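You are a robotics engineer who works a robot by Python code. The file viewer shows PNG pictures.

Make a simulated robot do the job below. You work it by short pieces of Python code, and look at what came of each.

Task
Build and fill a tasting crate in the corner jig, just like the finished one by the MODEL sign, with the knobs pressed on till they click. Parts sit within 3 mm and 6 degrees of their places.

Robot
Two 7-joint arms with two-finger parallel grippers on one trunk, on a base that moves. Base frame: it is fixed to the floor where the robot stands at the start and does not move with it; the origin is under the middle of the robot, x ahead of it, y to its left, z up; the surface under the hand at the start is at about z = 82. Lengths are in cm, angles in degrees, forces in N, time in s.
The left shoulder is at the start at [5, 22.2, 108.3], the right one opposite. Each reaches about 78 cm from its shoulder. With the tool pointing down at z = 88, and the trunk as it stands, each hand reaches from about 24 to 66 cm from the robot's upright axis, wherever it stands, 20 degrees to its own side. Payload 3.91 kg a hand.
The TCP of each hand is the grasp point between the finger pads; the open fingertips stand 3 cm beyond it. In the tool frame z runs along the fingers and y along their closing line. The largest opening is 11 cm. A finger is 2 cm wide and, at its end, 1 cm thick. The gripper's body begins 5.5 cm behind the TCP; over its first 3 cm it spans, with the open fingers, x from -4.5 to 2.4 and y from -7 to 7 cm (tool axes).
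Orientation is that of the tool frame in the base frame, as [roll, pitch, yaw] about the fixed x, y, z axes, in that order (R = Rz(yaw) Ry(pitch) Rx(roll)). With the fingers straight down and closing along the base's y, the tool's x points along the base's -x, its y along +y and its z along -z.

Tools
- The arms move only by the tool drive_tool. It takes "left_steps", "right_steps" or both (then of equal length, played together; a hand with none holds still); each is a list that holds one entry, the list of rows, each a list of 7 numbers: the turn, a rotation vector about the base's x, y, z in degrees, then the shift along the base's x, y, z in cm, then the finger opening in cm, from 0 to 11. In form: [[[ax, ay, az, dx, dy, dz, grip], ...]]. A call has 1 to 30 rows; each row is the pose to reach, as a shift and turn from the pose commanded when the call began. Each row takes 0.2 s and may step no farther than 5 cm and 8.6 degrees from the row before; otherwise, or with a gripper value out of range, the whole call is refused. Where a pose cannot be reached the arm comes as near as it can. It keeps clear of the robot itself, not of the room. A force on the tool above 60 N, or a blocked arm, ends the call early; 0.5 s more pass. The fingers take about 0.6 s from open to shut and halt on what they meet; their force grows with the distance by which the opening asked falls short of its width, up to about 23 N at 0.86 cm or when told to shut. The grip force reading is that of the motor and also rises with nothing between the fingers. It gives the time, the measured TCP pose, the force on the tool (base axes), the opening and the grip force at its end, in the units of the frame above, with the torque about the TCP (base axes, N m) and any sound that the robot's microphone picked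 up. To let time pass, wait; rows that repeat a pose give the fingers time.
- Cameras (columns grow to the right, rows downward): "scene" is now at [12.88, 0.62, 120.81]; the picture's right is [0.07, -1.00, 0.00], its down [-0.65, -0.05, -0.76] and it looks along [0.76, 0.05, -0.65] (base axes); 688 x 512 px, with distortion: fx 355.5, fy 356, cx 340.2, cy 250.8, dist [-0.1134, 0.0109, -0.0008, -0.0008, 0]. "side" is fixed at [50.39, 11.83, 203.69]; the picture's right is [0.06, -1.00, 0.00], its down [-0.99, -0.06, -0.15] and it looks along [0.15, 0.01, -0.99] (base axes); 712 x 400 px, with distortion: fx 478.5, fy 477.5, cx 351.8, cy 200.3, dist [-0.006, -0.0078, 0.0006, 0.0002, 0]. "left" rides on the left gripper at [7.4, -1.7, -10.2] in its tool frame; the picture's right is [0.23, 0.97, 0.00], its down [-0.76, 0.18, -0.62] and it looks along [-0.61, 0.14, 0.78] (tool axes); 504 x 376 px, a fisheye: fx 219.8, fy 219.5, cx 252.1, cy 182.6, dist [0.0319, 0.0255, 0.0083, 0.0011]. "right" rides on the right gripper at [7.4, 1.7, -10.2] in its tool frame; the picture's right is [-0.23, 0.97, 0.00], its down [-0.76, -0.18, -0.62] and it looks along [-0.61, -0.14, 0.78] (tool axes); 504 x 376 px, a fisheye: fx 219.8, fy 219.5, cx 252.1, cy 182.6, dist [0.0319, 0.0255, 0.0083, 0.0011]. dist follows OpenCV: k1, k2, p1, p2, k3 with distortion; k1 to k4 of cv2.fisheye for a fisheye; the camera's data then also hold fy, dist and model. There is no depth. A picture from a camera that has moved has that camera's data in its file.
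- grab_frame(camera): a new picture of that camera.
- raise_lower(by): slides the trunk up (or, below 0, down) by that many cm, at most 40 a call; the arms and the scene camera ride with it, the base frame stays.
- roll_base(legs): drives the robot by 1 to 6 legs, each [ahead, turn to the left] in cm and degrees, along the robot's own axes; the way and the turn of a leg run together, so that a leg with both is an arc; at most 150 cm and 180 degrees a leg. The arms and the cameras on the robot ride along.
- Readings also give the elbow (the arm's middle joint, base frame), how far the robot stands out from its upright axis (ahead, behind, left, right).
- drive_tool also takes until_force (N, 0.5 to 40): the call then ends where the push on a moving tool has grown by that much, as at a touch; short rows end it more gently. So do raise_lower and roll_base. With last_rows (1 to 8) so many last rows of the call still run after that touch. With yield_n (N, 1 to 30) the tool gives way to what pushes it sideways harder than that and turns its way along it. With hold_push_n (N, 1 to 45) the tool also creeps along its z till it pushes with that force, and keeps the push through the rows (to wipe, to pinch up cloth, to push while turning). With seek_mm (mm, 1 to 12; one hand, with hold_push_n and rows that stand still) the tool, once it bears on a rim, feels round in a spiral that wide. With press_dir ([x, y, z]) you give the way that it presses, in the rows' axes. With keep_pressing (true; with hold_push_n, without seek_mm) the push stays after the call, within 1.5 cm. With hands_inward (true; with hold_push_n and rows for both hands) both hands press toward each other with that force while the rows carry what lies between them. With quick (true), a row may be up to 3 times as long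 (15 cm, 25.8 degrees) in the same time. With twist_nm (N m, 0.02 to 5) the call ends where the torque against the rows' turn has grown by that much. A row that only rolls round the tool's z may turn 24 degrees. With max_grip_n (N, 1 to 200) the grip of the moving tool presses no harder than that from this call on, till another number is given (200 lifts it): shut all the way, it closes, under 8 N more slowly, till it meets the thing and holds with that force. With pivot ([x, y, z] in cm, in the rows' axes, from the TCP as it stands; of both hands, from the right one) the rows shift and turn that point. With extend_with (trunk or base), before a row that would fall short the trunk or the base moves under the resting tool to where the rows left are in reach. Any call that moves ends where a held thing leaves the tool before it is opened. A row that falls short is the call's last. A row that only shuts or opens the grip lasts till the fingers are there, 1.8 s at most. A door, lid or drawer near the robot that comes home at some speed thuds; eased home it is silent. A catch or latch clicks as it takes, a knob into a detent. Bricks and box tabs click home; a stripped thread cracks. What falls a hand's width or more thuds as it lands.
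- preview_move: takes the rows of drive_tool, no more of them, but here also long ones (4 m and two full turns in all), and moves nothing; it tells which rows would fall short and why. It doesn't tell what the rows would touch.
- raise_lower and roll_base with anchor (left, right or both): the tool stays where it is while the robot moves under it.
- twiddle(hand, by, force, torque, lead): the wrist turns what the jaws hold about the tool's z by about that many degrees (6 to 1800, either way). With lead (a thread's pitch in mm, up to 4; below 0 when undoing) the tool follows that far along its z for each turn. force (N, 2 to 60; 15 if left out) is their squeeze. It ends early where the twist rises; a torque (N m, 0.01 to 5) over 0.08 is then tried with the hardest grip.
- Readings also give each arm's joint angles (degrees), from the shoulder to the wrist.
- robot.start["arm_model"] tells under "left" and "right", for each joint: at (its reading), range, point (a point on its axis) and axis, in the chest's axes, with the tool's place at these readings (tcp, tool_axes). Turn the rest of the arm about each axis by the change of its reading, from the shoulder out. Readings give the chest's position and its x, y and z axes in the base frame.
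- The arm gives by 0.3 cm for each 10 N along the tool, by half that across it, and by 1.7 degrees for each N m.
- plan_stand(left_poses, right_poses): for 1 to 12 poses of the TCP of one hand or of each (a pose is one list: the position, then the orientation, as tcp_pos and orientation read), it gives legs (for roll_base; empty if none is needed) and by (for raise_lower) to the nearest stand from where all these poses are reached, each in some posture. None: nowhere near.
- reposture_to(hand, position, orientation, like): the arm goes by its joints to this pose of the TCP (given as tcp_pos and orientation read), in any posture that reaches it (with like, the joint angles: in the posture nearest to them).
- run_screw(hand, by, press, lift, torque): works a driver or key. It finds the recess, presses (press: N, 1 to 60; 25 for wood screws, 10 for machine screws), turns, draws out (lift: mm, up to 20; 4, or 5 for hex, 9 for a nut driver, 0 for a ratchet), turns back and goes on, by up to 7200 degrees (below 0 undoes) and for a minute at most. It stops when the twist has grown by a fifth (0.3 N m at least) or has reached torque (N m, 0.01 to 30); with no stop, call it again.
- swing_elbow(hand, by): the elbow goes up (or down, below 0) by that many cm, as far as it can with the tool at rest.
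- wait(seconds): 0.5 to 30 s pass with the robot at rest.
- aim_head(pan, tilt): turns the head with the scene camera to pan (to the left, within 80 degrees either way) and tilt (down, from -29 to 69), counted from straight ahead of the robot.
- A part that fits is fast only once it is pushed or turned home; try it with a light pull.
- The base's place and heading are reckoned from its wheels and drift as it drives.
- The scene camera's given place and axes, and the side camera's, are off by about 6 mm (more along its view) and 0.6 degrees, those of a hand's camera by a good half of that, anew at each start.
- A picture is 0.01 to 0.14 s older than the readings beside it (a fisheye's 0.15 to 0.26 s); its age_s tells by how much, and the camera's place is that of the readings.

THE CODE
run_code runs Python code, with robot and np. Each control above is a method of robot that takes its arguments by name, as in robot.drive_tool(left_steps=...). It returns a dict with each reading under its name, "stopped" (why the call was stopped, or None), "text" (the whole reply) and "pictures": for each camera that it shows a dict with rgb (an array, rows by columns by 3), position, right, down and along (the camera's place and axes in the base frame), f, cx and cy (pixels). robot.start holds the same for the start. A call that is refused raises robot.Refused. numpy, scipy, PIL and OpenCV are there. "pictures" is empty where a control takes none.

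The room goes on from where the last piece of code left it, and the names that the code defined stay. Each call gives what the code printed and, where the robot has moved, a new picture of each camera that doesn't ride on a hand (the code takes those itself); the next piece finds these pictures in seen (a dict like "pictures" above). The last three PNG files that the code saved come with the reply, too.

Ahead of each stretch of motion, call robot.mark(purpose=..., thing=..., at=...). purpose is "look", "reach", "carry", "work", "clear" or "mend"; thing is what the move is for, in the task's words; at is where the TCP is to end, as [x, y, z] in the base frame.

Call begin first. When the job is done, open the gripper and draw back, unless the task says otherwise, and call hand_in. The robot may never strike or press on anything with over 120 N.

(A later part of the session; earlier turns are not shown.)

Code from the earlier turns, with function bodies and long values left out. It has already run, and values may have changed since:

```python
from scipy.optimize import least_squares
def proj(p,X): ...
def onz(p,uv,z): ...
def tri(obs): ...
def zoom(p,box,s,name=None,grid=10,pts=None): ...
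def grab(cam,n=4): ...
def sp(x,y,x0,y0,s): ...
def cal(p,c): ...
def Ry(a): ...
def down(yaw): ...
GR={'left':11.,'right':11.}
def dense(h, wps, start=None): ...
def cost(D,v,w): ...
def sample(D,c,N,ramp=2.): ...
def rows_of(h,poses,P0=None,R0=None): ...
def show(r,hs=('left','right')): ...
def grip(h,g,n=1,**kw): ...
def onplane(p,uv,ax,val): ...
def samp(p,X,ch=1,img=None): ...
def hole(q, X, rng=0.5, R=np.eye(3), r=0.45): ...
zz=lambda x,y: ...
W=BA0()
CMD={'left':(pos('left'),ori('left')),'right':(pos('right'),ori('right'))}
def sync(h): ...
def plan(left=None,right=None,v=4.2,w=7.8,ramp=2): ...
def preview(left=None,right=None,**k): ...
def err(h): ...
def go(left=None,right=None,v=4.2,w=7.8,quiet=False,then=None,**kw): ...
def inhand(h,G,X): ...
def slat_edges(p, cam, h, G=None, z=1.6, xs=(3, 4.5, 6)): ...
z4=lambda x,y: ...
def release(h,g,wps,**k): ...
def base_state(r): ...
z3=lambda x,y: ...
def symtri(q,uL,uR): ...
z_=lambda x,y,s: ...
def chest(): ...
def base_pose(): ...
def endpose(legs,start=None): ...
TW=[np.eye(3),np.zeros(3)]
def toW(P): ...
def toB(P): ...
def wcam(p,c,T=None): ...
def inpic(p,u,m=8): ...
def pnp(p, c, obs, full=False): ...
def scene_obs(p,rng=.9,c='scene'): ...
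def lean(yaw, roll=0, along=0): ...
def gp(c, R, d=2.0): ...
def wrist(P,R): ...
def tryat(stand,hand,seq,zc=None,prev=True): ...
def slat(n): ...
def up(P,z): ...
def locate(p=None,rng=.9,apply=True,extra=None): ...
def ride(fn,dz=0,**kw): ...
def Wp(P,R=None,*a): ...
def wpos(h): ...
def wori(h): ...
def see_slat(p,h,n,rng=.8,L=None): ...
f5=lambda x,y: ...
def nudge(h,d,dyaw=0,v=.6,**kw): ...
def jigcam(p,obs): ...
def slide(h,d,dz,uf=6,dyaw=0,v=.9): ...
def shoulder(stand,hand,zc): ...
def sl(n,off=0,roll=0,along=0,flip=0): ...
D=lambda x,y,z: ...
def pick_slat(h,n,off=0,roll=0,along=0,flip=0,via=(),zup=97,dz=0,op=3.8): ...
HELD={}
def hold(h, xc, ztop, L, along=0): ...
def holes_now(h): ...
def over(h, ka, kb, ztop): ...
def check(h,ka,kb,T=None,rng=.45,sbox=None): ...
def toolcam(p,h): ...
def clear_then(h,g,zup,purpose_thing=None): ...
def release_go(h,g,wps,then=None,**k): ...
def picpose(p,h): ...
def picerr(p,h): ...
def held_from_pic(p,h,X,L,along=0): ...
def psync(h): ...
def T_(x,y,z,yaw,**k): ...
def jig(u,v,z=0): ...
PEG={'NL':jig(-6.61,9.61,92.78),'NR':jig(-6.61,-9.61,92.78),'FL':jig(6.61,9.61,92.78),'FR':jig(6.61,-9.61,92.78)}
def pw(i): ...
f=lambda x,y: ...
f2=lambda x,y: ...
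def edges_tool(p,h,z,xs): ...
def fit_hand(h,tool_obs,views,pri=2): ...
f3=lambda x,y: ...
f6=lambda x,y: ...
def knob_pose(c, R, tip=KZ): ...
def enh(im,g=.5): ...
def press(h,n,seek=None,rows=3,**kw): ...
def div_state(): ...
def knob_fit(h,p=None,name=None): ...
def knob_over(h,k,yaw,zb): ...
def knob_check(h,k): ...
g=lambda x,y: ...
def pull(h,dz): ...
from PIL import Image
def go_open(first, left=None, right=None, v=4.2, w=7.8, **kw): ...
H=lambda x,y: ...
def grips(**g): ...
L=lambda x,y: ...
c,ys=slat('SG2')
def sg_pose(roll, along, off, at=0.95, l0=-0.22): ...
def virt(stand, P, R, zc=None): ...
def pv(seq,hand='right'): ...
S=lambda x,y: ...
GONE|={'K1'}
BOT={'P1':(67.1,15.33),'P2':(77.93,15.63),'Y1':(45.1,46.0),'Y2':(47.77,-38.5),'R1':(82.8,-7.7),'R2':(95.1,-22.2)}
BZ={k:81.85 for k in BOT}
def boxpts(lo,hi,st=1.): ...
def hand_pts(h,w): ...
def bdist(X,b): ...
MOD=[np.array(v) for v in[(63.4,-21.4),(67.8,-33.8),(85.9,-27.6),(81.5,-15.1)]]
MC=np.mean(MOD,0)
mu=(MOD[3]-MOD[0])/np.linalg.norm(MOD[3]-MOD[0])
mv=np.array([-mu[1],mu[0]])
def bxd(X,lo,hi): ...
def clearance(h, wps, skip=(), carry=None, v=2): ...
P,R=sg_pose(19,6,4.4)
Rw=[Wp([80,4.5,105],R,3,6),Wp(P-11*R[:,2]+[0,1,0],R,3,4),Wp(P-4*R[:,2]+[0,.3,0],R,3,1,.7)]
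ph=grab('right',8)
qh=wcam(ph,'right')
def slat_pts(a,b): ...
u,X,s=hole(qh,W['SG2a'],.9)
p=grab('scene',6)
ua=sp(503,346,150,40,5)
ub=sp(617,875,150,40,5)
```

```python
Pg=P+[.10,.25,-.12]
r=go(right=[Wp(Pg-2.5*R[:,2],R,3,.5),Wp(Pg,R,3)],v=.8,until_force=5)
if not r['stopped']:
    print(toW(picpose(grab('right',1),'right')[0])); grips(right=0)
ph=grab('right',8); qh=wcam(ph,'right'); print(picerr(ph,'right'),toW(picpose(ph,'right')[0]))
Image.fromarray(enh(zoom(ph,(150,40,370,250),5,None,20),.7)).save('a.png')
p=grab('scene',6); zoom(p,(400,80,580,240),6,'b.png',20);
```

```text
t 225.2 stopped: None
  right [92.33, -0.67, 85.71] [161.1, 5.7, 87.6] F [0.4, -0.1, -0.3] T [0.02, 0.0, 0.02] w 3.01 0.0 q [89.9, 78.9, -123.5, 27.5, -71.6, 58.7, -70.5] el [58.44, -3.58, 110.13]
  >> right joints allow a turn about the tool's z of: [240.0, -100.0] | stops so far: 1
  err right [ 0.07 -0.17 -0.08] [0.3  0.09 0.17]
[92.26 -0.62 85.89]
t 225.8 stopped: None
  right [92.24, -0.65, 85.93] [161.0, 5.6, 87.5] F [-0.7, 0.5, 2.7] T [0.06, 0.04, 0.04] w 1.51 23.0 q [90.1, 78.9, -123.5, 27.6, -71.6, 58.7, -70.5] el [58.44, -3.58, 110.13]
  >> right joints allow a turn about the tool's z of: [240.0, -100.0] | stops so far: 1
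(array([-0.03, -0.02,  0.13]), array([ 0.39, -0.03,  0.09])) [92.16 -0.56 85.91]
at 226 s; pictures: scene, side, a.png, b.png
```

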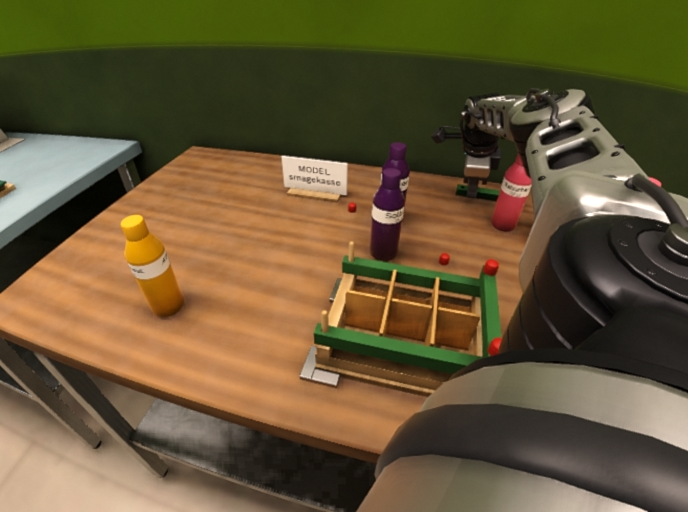

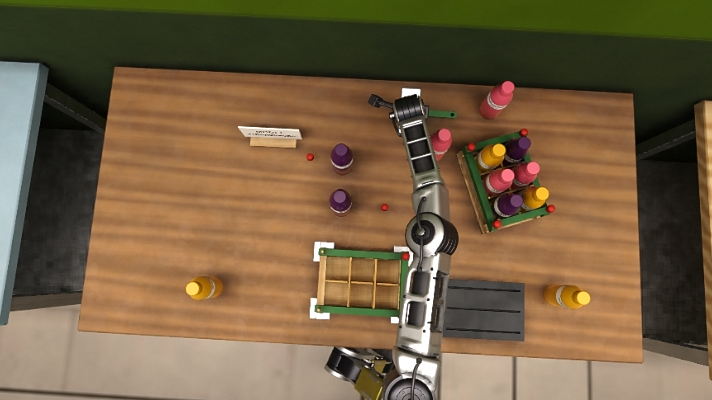

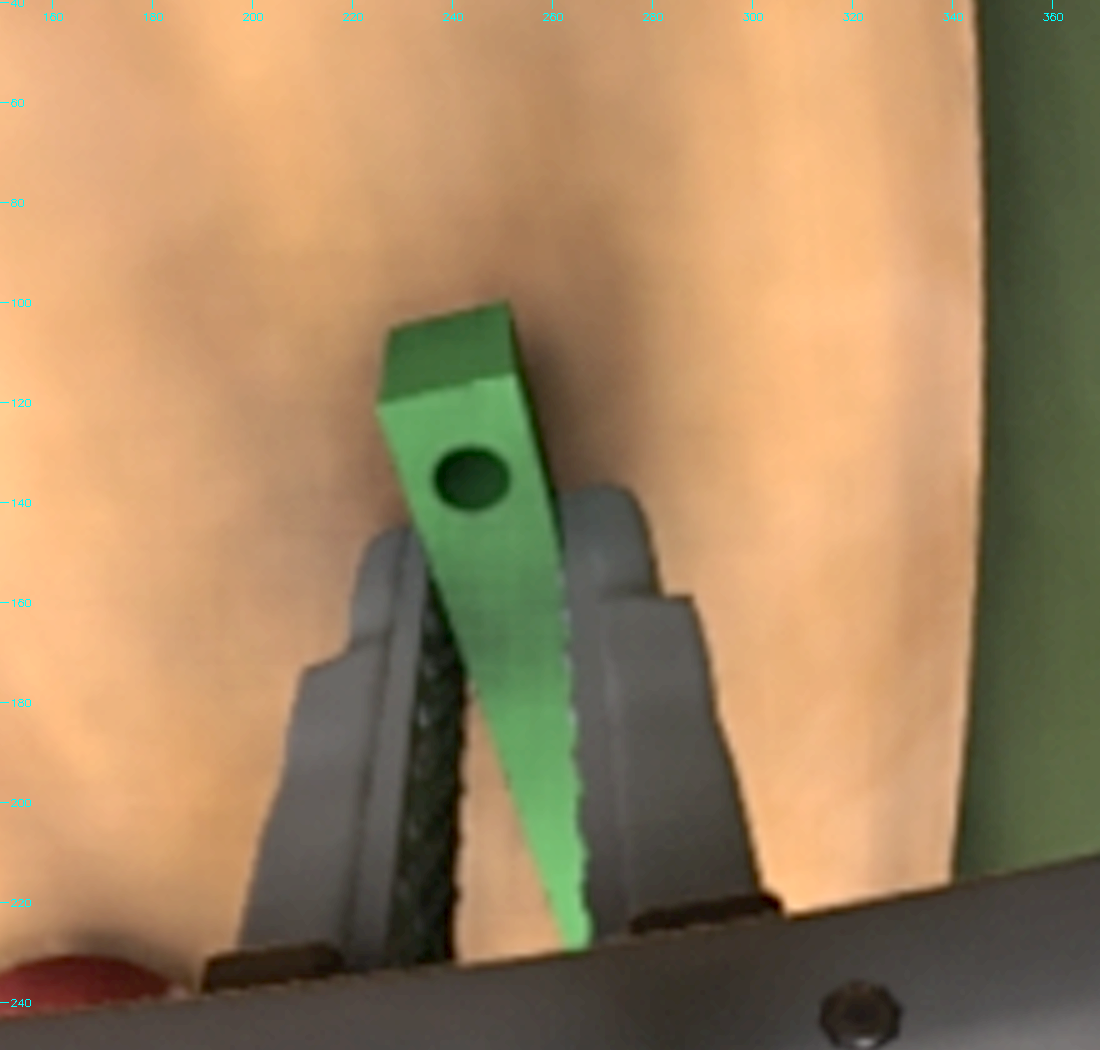

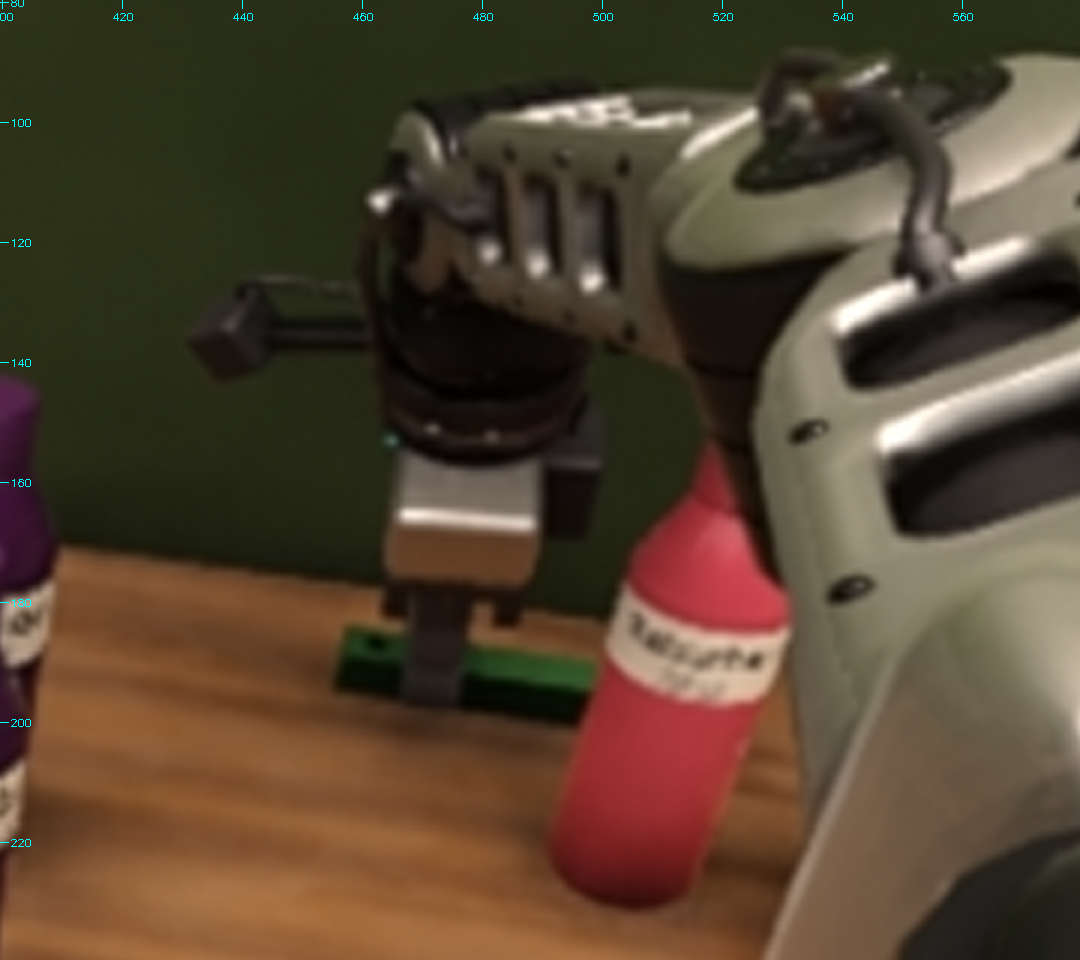

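```python
qt=toolcam(ph,'right'); Z=lambda x,y: sp(x,y,150,40,5)
obs=np.array([Z(377,406),Z(515,375),Z(388,329),Z(510,301),Z(471,479)])
M=np.array([[1.2,-.8,0],[1.2,.8,0],[1.2,-.8,2.2],[1.2,.8,2.2],[0,0,0]])
def res(x,pitch=None):
    Sx=Ry(x[3] if pitch is None else pitch); X=np.array([x[0],x[1],x[2]])+M@Sx.T
    e=(proj(qt,X)-obs).ravel(); L=proj(qt,np.array([x[0],x[1],x[2]])+np.array([[t,-.8,0] for t in np.linspace(-14,-3,400)])@Sx.T)
    ee=[ (lambda u:(np.interp(u[1],L[::-1,1],L[::-1,0])-u[0]))(Z(*u)) for u in[(566,945),(500,760)]]
    return np.r_[e,ee]
s=least_squares(res,[2,0,2,6]); print(s.x,s.fun.round(1))
s2=least_squares(lambda x:res(x,6),[2,0,2,6]); print(s2.x,s2.fun.round(1))
Pp,Rp=picpose(ph,'right'); print('table-based pitch',np.degrees(np.arcsin(((TW[0]@Rp).T@down(ys)[:,0])[2])))
t=Ry(6).T@s2.x[:3]; print(t); hold('right',t[0]-6.61,t[2],13.22,6)
Po,Ro=over('right','FL','NL',95.7); print(Po,Ro)
GONE.add('SG2')
d=HELD['right']; load=d['c']+boxpts((-7.8,-.8,0),(7.8,.8,2.2),.7)@d['S'].T
PR=toW(CMD['right'][0]); Rl=lean(ys,-14,6)
Rw=[Wp(PR+[-.2,0,2],R,0,1,.5),Wp([88.5,2,104.5],Rl,0,5),Wp([72,7,106],lean(50,-5,6),0,6),Wp(up(Po,103.5)+[2,-2,0],Ro,0,4),Wp(Po,Ro,0,1,.7)]
clearance('right',Rw,carry=load); preview(right=Rw);
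```

```text
[ 2.03 -0.03  1.7   5.42] [-0.1  0.2 -0.2  0.1  0.4 -0.1  0.1 -0.1  0.  -0.1 -0.1 -0. ]
[ 2.02 -0.03  1.72  6.  ] [-0.1  0.3 -0.2  0.3  0.3 -0.3 -0.1 -0.3 -0.  -0.1  0.1  0.1]
table-based pitch -5.2718875074384375
[ 1.83 -0.03  1.92]
[53.08 18.65 97.62] [[ 0.99 -0.   -0.1 ]
 [-0.   -1.    0.  ]
 [-0.1   0.   -0.99]]
{'R1': (np.float64(0.8), 'body', [92.0, -1.0, 87.0]), 'wall': (np.float64(4.9), 'body', [92.0, -1.0, 86.0]), 'P1': (np.float64(2.4), 'load', [63.0, 12.0, 105.0]), 'crate': (np.float64(0.0), 'load', [53.0, 19.0, 98.0])}
20 rows: every row is in reach
at 226 s; pictures: scene, side
```

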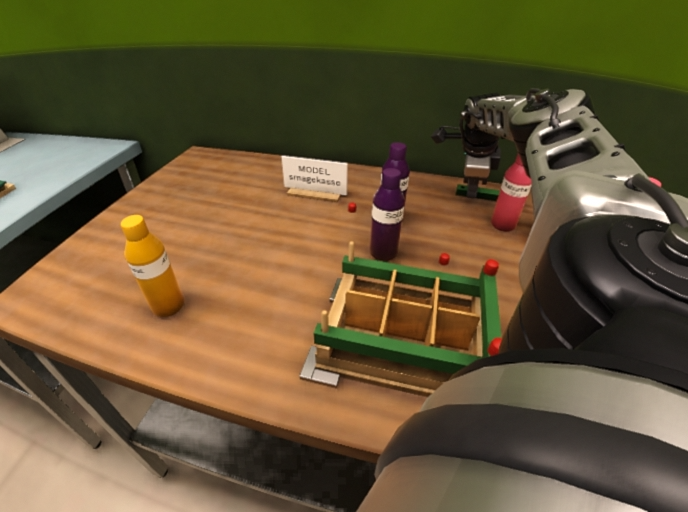

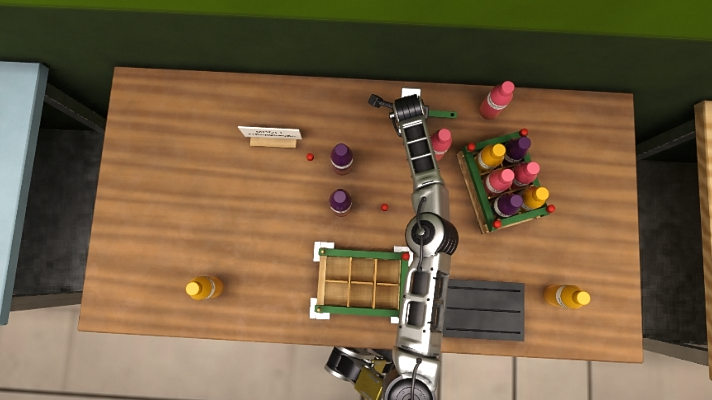

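```python
t=Ry(5.4).T@s.x[:3]; hold('right',t[0]-6.61,t[2],13.22,5.4); Po,Ro=over('right','FL','NL',95.7); Po=Po+[.1,.2,0]
Rw=[Wp(PR+[-.2,0,2],R,0,1,.5),Wp([89,2,105.5],Rl,0,4),Wp([72,6,106.5],lean(50,-5,6),0,6),Wp(up(Po,104)+[2,-2,0],Ro,0,4),Wp(Po,Ro,0,1,.7)]
_hp=hand_pts; hand_pts=lambda h,w:{}; clearance('right',Rw,carry=load); hand_pts=_hp
robot.mark(purpose='carry',thing='short green slat',at=list(toB(Po)))
r=go(right=Rw,v=4)
B=check('right','FL','NL')
```

```text
{'R1': (np.float64(3.2), 'load', [86.0, 3.0, 106.0]), 'P1': (np.float64(3.0), 'load', [63.0, 12.0, 105.0]), 'crate': (np.float64(0.0), 'load', [53.0, 19.0, 98.0])}
t 232.7 stopped: None
  right [53.21, 18.67, 97.7] [-179.8, 5.4, -0.2] F [0.1, 0.0, 0.2] T [-0.02, -0.06, 0.01] w 1.51 22.7 q [10.1, 111.1, -12.2, 121.1, -67.3, 77.9, 92.7] el [54.91, -10.03, 121.71]
  >> right joints allow a turn about the tool's z of: [100.0, -270.0] | stops so far: 1
  err right [-0.03 -0.25  0.12] [ 0.2  -0.   -0.09]
FL reading [ 0.07 -0.04] z 95.82 | scene [0.09 0.02] 24 | side [-0.01 -0.14] 3 | tri [-0.03 -0.07] z 95.91 [0.5 0.1]
NL reading [ 0.07 -0.02] z 95.82 | scene [ 0.01 -0.28] 106 | side [ 0.12 -0.1 ] 79 | tri [ 0.13 -0.16] z 95.67 [-0.7 -0.1]
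at 233 s; pictures: scene, side, a.png, b.png, c.png
```

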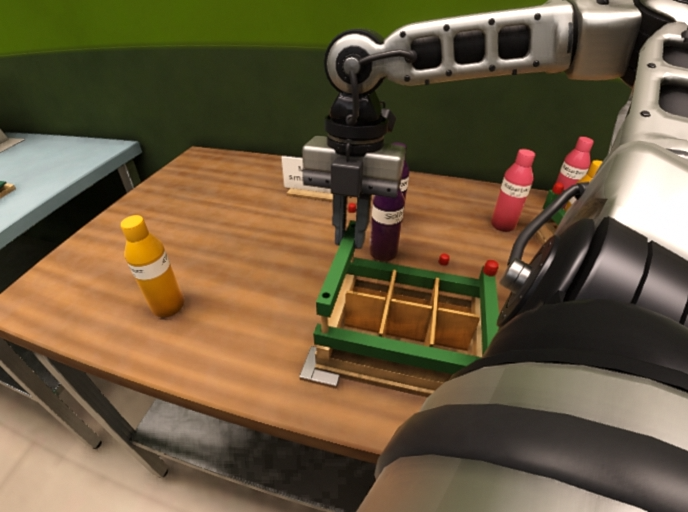

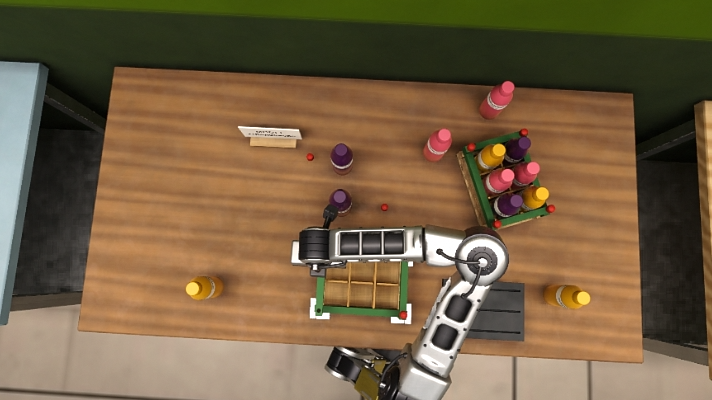

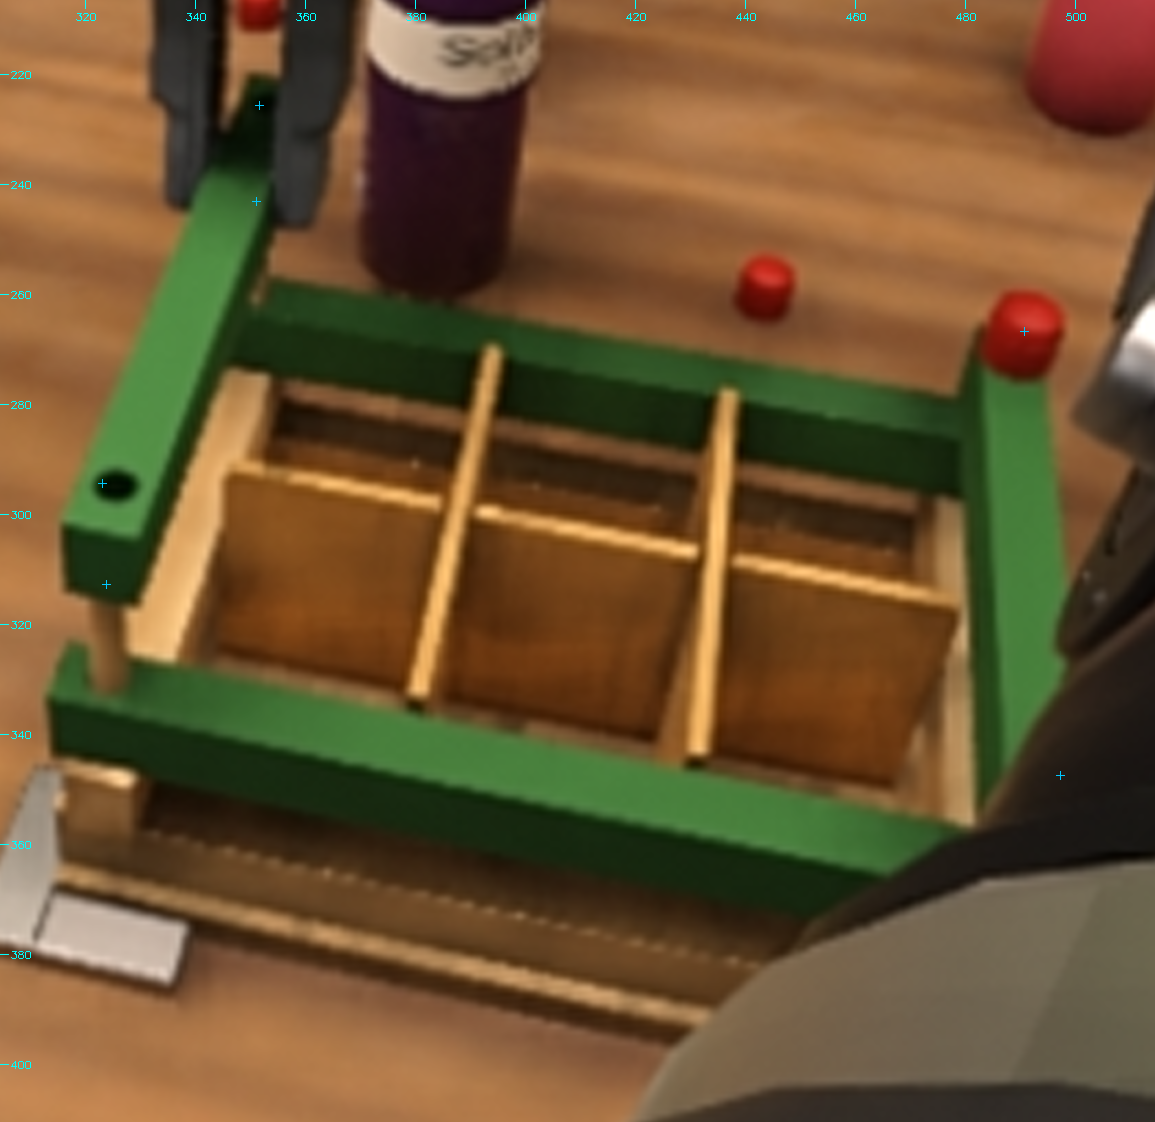

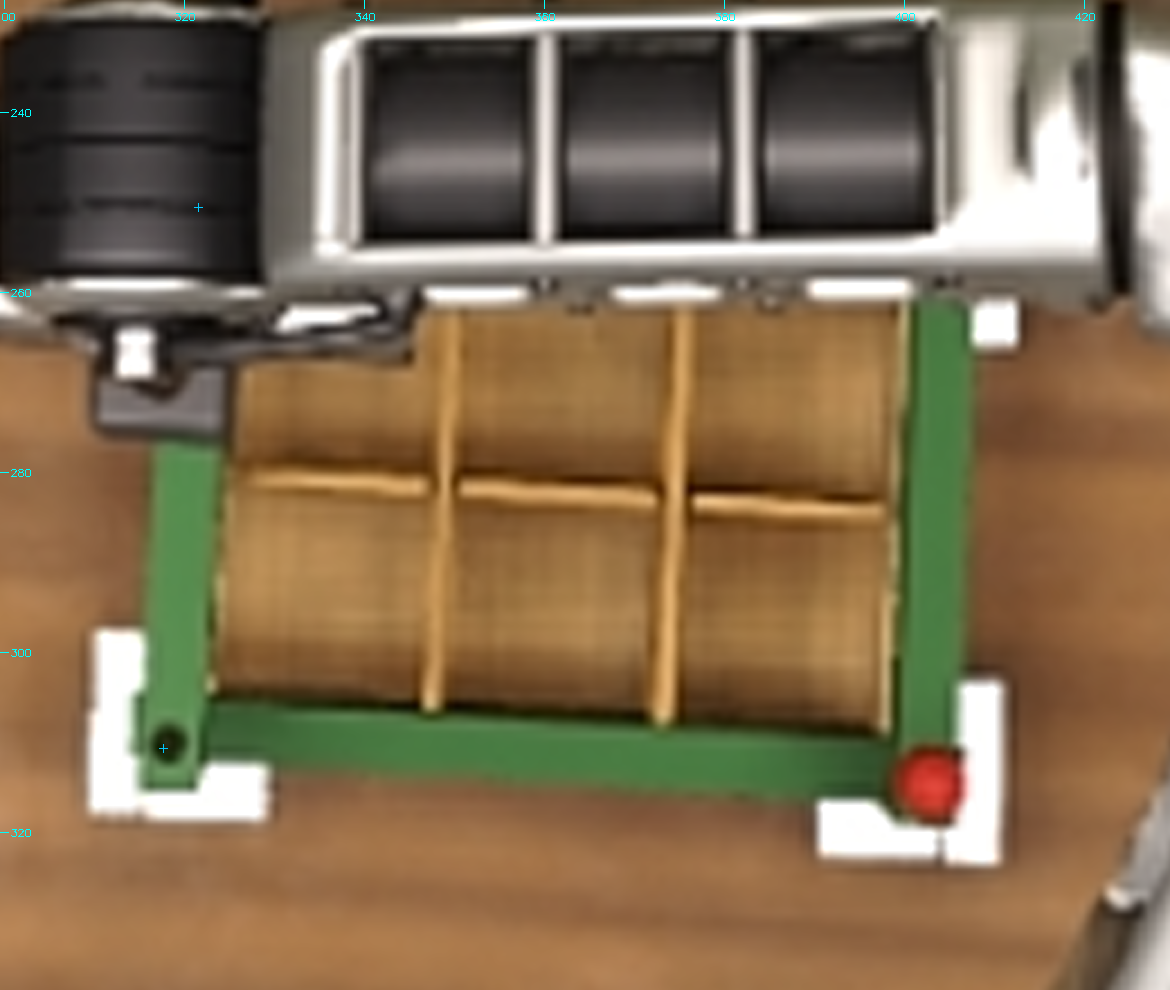

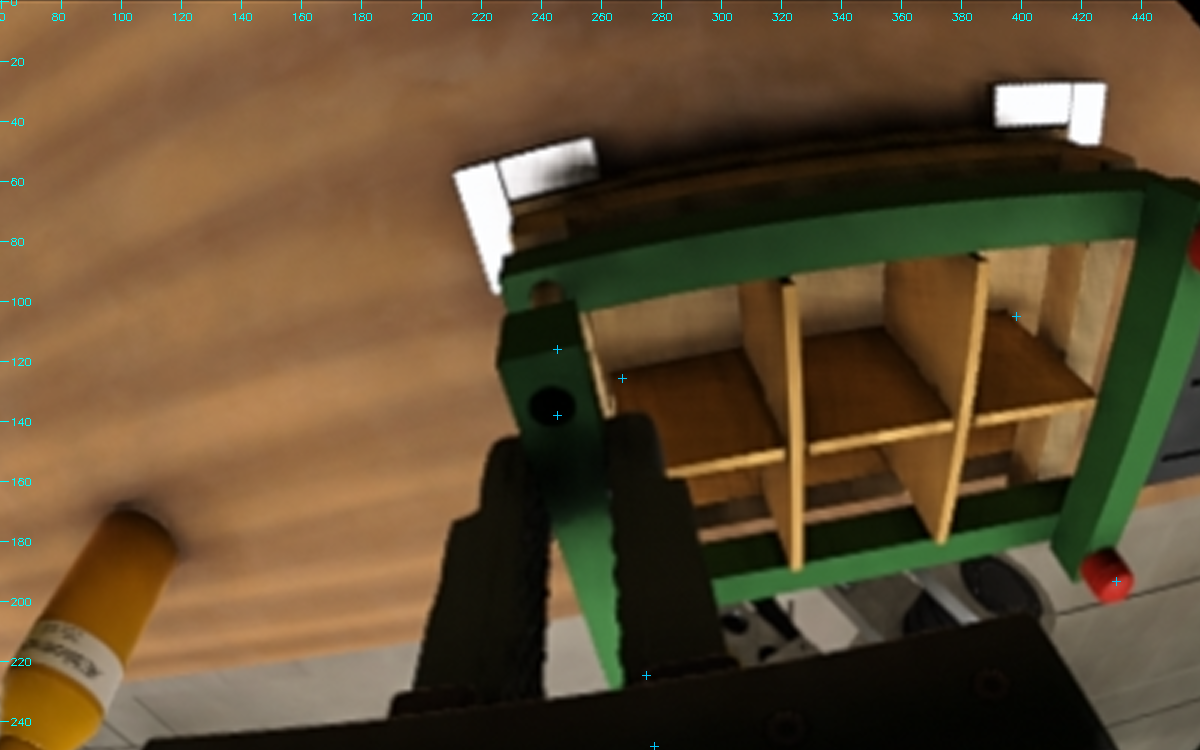

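```python
ph=B['right']; qh=wcam(ph,'right'); Pp,Rp=picpose(ph,'right'); Hh=toW(Pp)+TW[0]@Rp@s.x[:3]; print('hole by pose',Hh,picerr(ph,'right'))
Image.fromarray(enh(zoom(ph,(215,70,285,150),13,None,10),.45)).save('a.png')
C=lambda x,y: sp(x,y,60,0,3)
print(onz(qh,C(552,405),Hh[2]),'peg base',onz(qh,C(545,295),89.6))
for u in[(600,308),(700,288),(1100,240)]: print('inner',onz(qh,C(*u),89.6))
print('end',onz(qh,C(503,290),89.6),'FR knob',onz(qh,C(1106,577),92.6))
```

```text
hole by pose [55.   18.7  95.51] (array([-0.01, -0.18, -0.19]), array([ 0.19, -0.19,  0.06]))
[[55.05 18.7  95.51]] peg base [[55.06 18.98 89.6 ]]
inner [[54.33 17.61 89.6 ]]
inner [[54.34 14.82 89.6 ]]
inner [[54.3   2.07 89.6 ]]
end [[55.49 20.04 89.6 ]] FR knob [[41.8  -0.11 92.6 ]]
at 233 s; pictures: a.png
```

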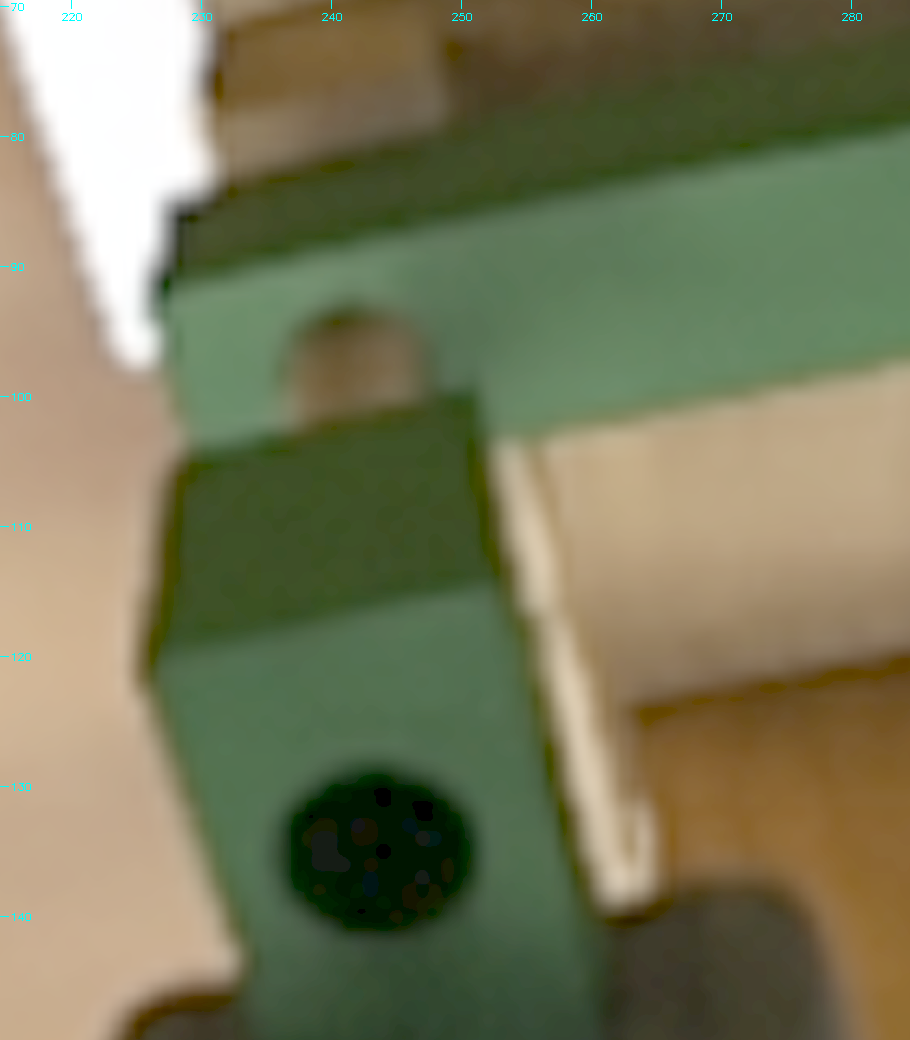

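```python
robot.mark(purpose='carry',thing='short green slat',at=list(CMD['right'][0]+[0,.24,-4.1]))
r=slide('right',(-.01,.24),4.15,uf=5)
p=grab('scene',8); ph=grab('right',6); q=wcam(p,'scene'); print(toW(picpose(ph,'right')[0]))
zoom(p,(290,210,410,370),7,'a.png',20,proj(q,[up(PEG['NL'],91.8),up(PEG['FL'],91.8)]))
Image.fromarray(enh(zoom(ph,(190,60,330,250),5,None,20),.5)).save('b.png')
```

```text
t 234.5 stopped: stopped in row 7 (right hand): the force on the tool changed by as much as was asked; the commanded pose now lies on the row's line, as far along as the tool got
  right [53.22, 18.82, 96.53] [-179.9, 5.8, -0.1] F [-1.4, 0.0, -0.5] T [0.0, 0.06, 0.01] w 1.51 23.4 q [7.9, 109.9, -11.6, 120.8, -68.6, 77.0, 92.9] el [55.21, -9.44, 121.26]
  >> right joints allow a turn about the tool's z of: [100.0, -270.0] | stops so far: 1 | stopped in row 7 (right hand): the force on the tool changed by as much as was asked; the commanded pose now lies on the row's line, as far along as the tool got
  err right [0. 0. 0.] [0. 0. 0.]
[53.1  19.02 96.49]
at 235 s; pictures: scene, side, a.png, b.png
```

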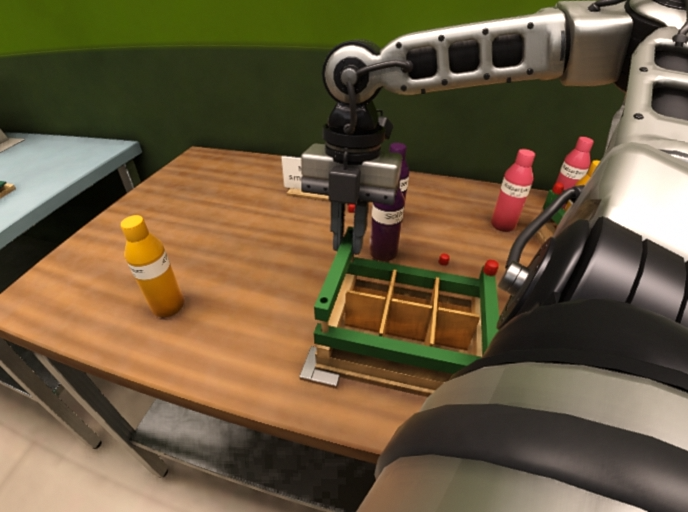

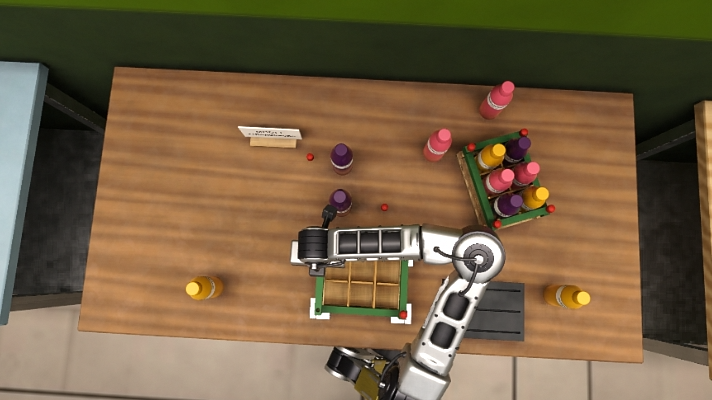

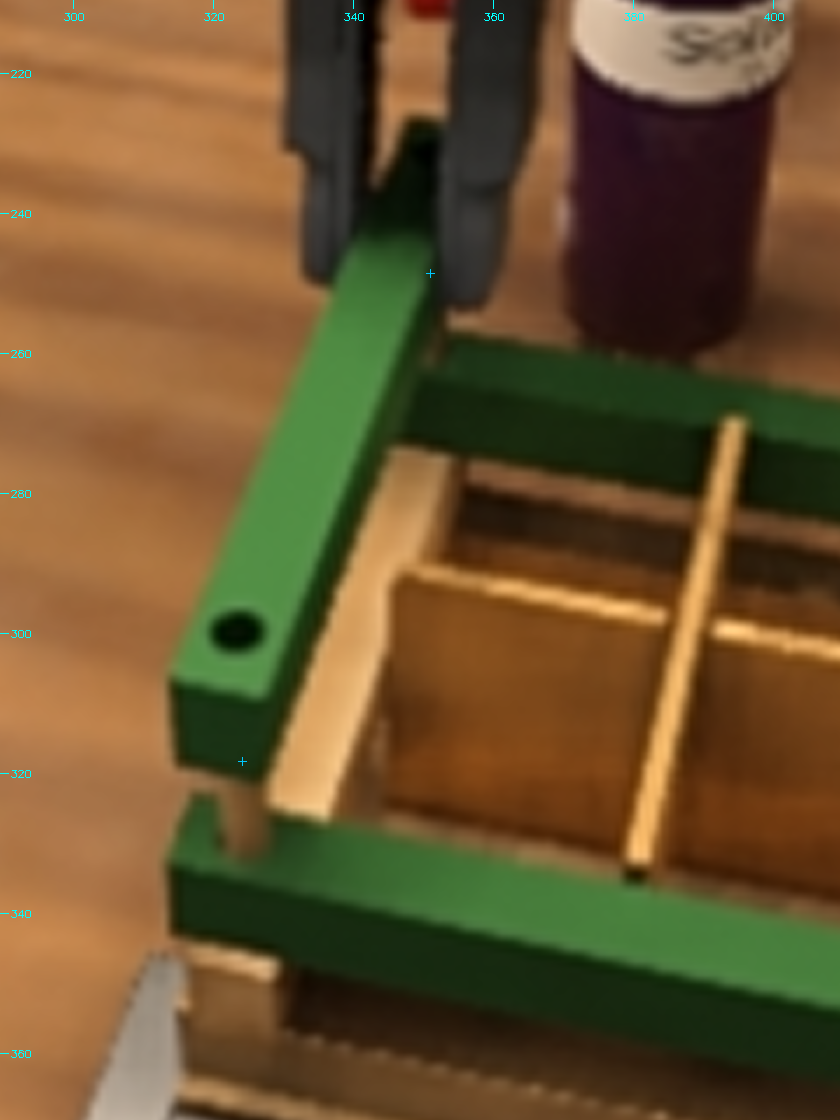

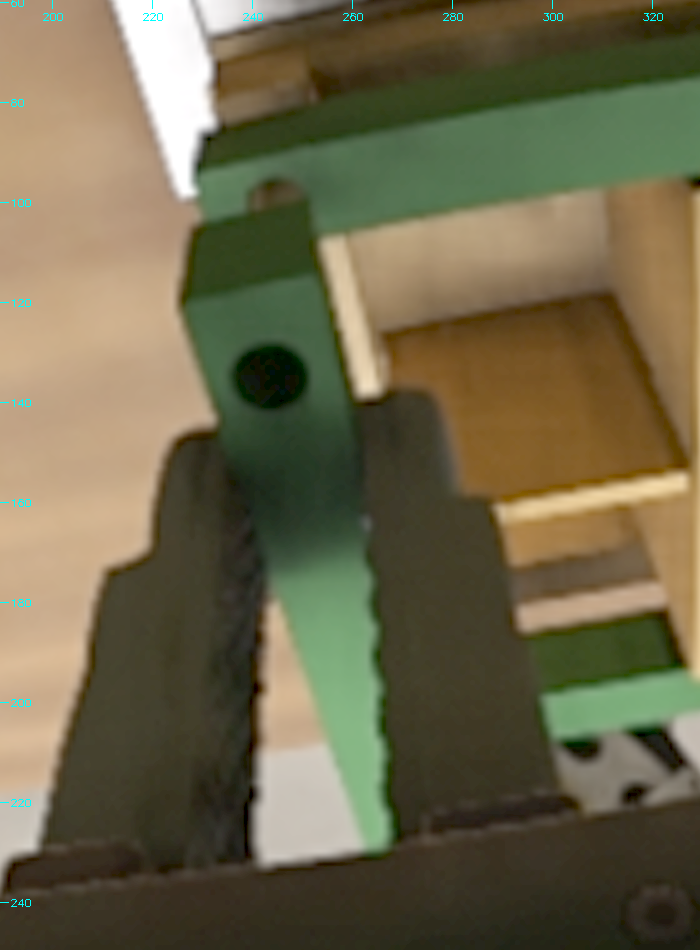

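```python
qh=wcam(ph,'right'); Pp,Rp=picpose(ph,'right'); Hh=toW(Pp)+TW[0]@Rp@s.x[:3]; print('FL hole by pose',Hh)
Z=lambda x,y: sp(x,y,190,60,5); print(onz(qh,Z(270,376),Hh[2]),'peg',onz(qh,Z(276,204),89.6),'inner',onz(qh,Z(450,210),89.6))
S=lambda x,y: sp(x,y,290,210,7); ps_=grab('side',8); qs=cal(ps_,'side')
us,Xs,ss=hole(qs,up(PEG['NL'],94.6),.5); print(tri([(q,S(237,631)),(qs,us)]),PEG['NL'],onplane(q,S(245,835),0,41.69))
print([l for l in r['text'].split('\n') if 'right' in l])
zoom(ps_,(300,270,350,330),16,'a.png',20,proj(qs,[up(PEG['NL'],92.8)]));
```

```text
FL hole by pose [54.95 19.05 94.6 ]
[[54.99 19.06 94.6 ]] peg [[55.06 19.   89.6 ]] inner [[54.34 16.38 89.6 ]]
(array([41.82, 18.79, 94.8 ]), [array([-0.7, -0.1]), array([ 0.3, -0.1])]) [41.69 18.67 92.78] [[41.69 18.67 89.85]]
['right_tcp_pos: [53.22, 18.82, 96.53]', 'right_orientation: [-179.9, 5.8, -0.1]', 'right_force: [-1.4, 0.0, -0.5]', 'right_torque: [0.0, 0.06, 0.01]', 'right_width: 1.51', 'right_grip_force: 23.4', 'right_joint angles: [7.9, 109.9, -11.6, 120.8, -68.6, 77.0, 92.9]', 'right_elbow: [55.21, -9.44, 121.26]', "right joints allow a turn about the tool's z of: [100.0, -270.0]", "stopped in row 7 (right hand): the force on the tool changed by as much as was asked; the commanded pose now lies on the row's line, as far along as the tool got"]
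at 235 s; pictures: a.png
```

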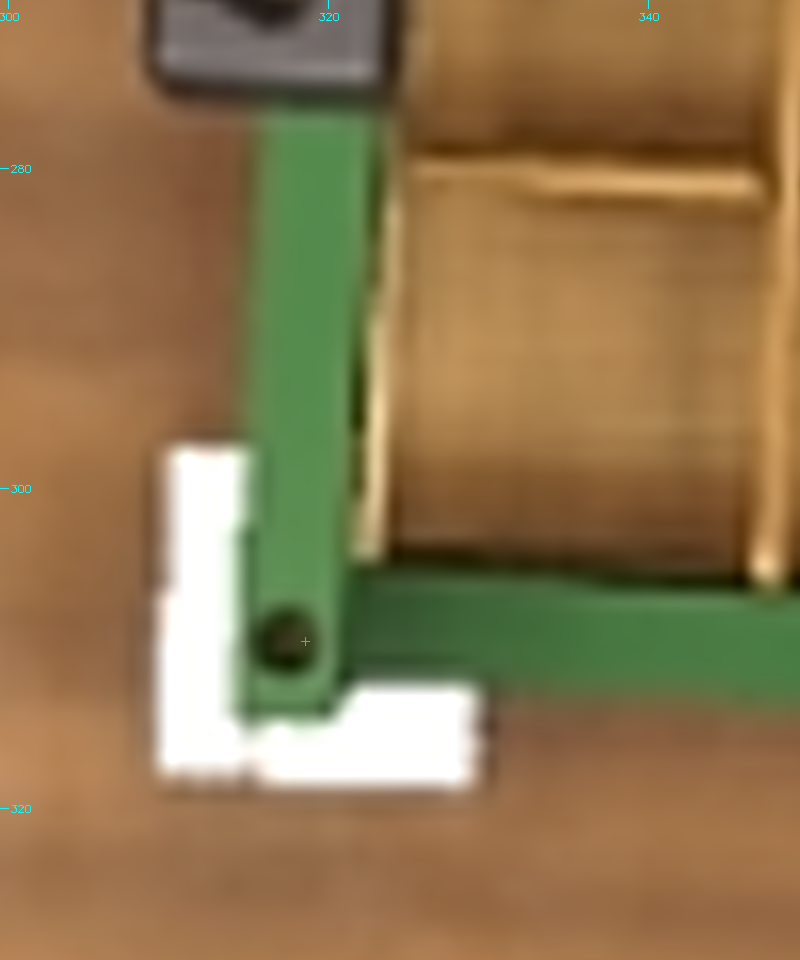

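```python
psync('right'); PR=toW(CMD['right'][0])+[-.04,-.03,0]
r=go(right=[Wp(PR-[0,0,.5],None,0,.1,.5),Wp(PR-[0,0,3.0],None,0)],v=.6,until_force=6)
p=grab('scene',8); ph=grab('right',6); q=wcam(p,'scene'); print(toW(picpose(ph,'right')[0]))
zoom(p,(290,210,410,370),7,'a.png',20,proj(q,[up(PEG['NL'],91.8),up(PEG['FL'],91.8)]))
Image.fromarray(enh(zoom(ph,(190,60,330,250),5,None,20),.5)).save('b.png')
```

```text
t 236.5 stopped: None
  right [53.01, 18.93, 93.73] [-179.9, 5.6, -0.1] F [1.1, -0.8, -0.8] T [-0.02, -0.01, -0.02] w 1.51 22.8 q [5.3, 107.9, -13.8, 121.5, -72.8, 73.5, 93.9] el [55.66, -9.04, 120.11]
  >> right joints allow a turn about the tool's z of: [100.0, -270.0] | stops so far: 1
  err right [-0.14 -0.13  0.24] [-0.01 -0.03 -0.04]
[53.09 18.96 93.56]
at 236 s; pictures: scene, side, a.png, b.png
```

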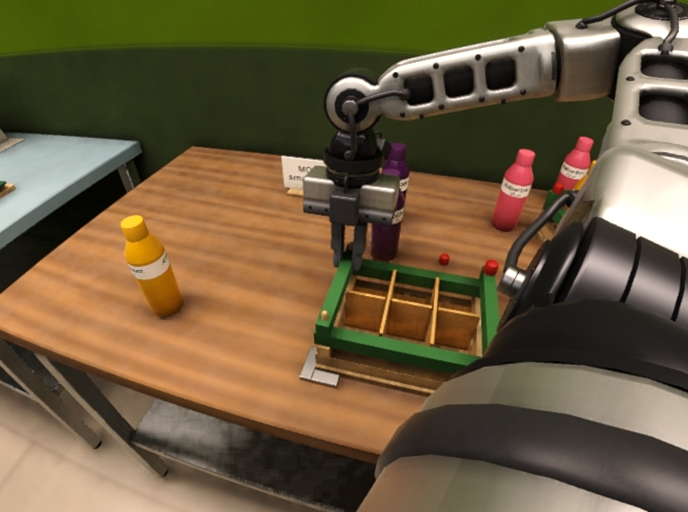

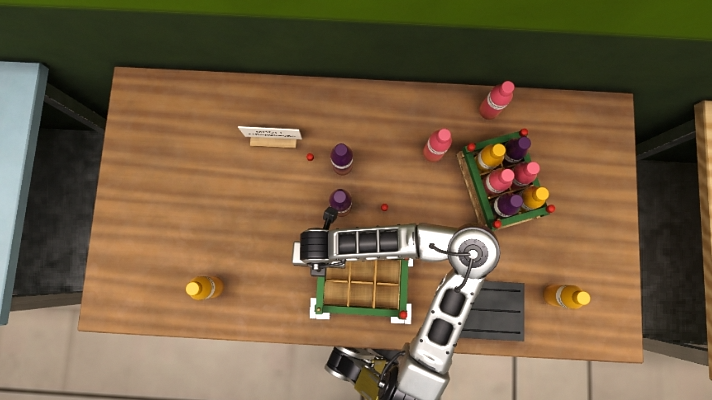

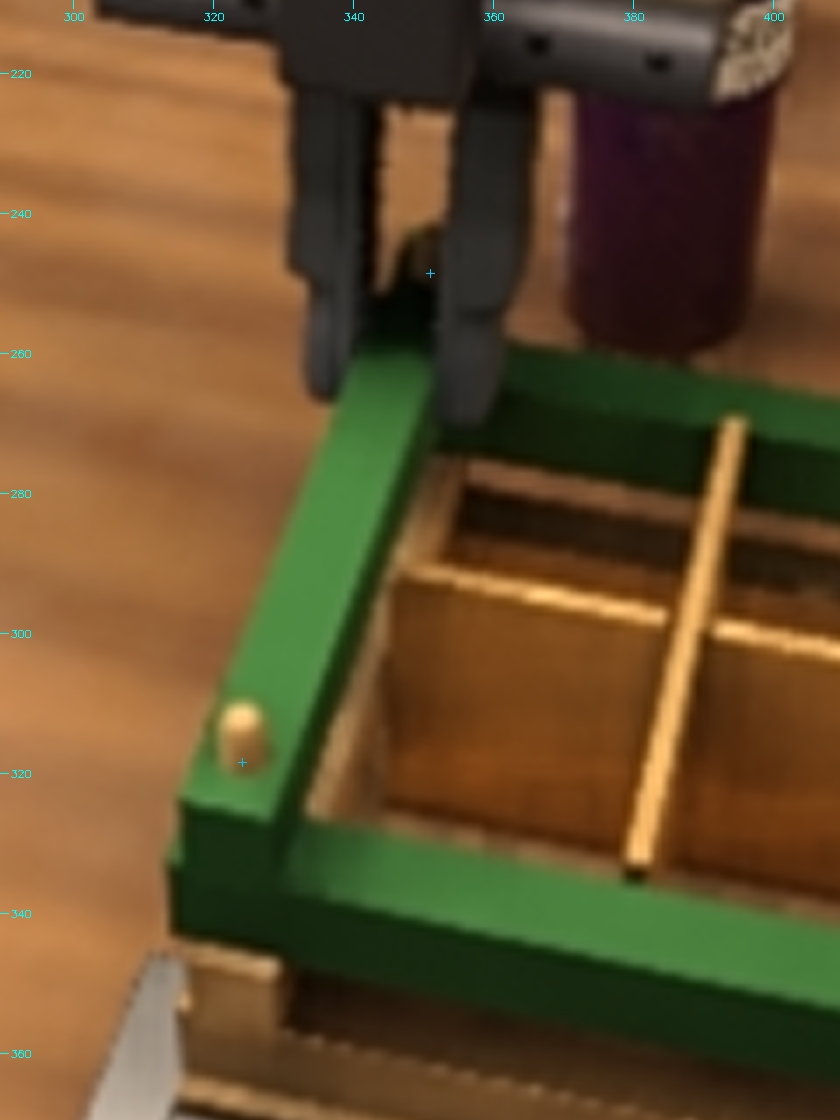

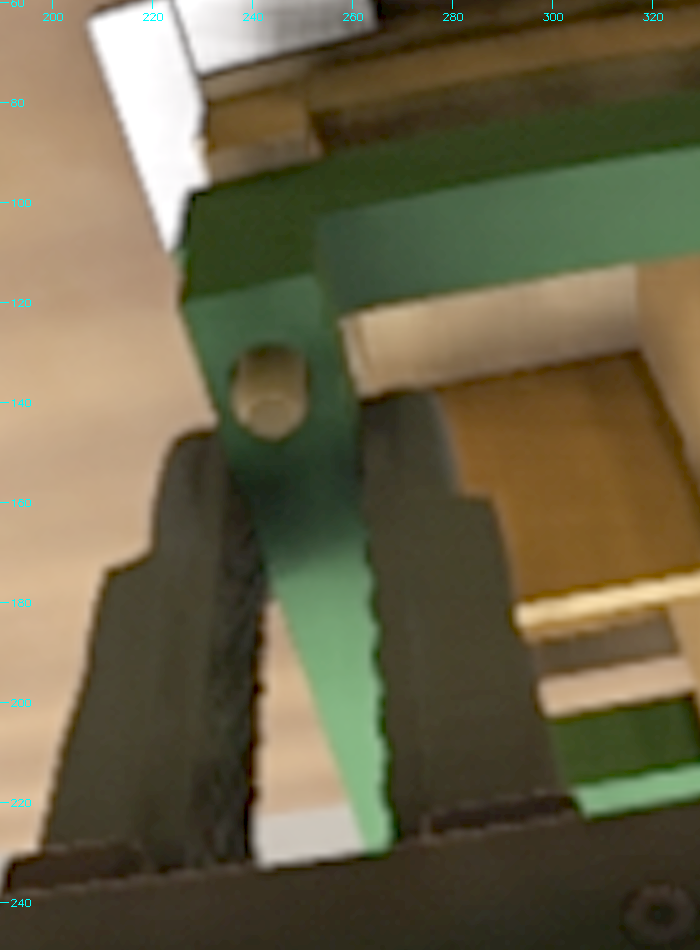

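```python
PR=toW(CMD['right'][0]); RK=lean(66,0,0); PK=knob_pose(W['K4']+[.2,.3,0],RK)
Rw=[Wp(up(PR,98.5),None,3.4,2.5,.8),Wp([66,24.5,102],down(45),3.6,6),Wp(PK+[-.5,.8,13],RK,3.6,5),Wp(PK+[0,.3,4],RK,3.6,1,.7)]
clearance('right',Rw[1:]+[Wp(PK,RK,3.6)]); GR['right']=3.4; clearance('right',Rw+[Wp(PK,RK,3.6)]); GR['right']=0.
preview(right=Rw+[Wp(PK,RK,3.6)]);
```

```text
{'crate': (np.float64(0.0), 'fing', [53.0, 19.0, 94.0]), 'P1': (np.float64(3.5), 'cam', [53.0, 19.0, 94.0]), 'P2': (np.float64(1.7), 'body', [80.0, 24.0, 85.0]), 'sign': (np.float64(0.3), 'body', [80.0, 24.0, 85.0])}
{'crate': (np.float64(0.0), 'fing', [53.0, 19.0, 94.0]), 'P1': (np.float64(3.8), 'cam', [53.0, 19.0, 94.0]), 'P2': (np.float64(1.7), 'body', [80.0, 24.0, 85.0]), 'sign': (np.float64(0.3), 'body', [80.0, 24.0, 85.0])}
16 rows: right hand would fall short: row 15, 16 (row 15: joint 1 at its end (1 is at the shoulder); short by 3.0 cm and 0.0 degrees; another posture of the arm reaches the last pose; with extend_with the robot looks for a place from which the rows are in reach)
at 236 s; pictures: scene, side
```

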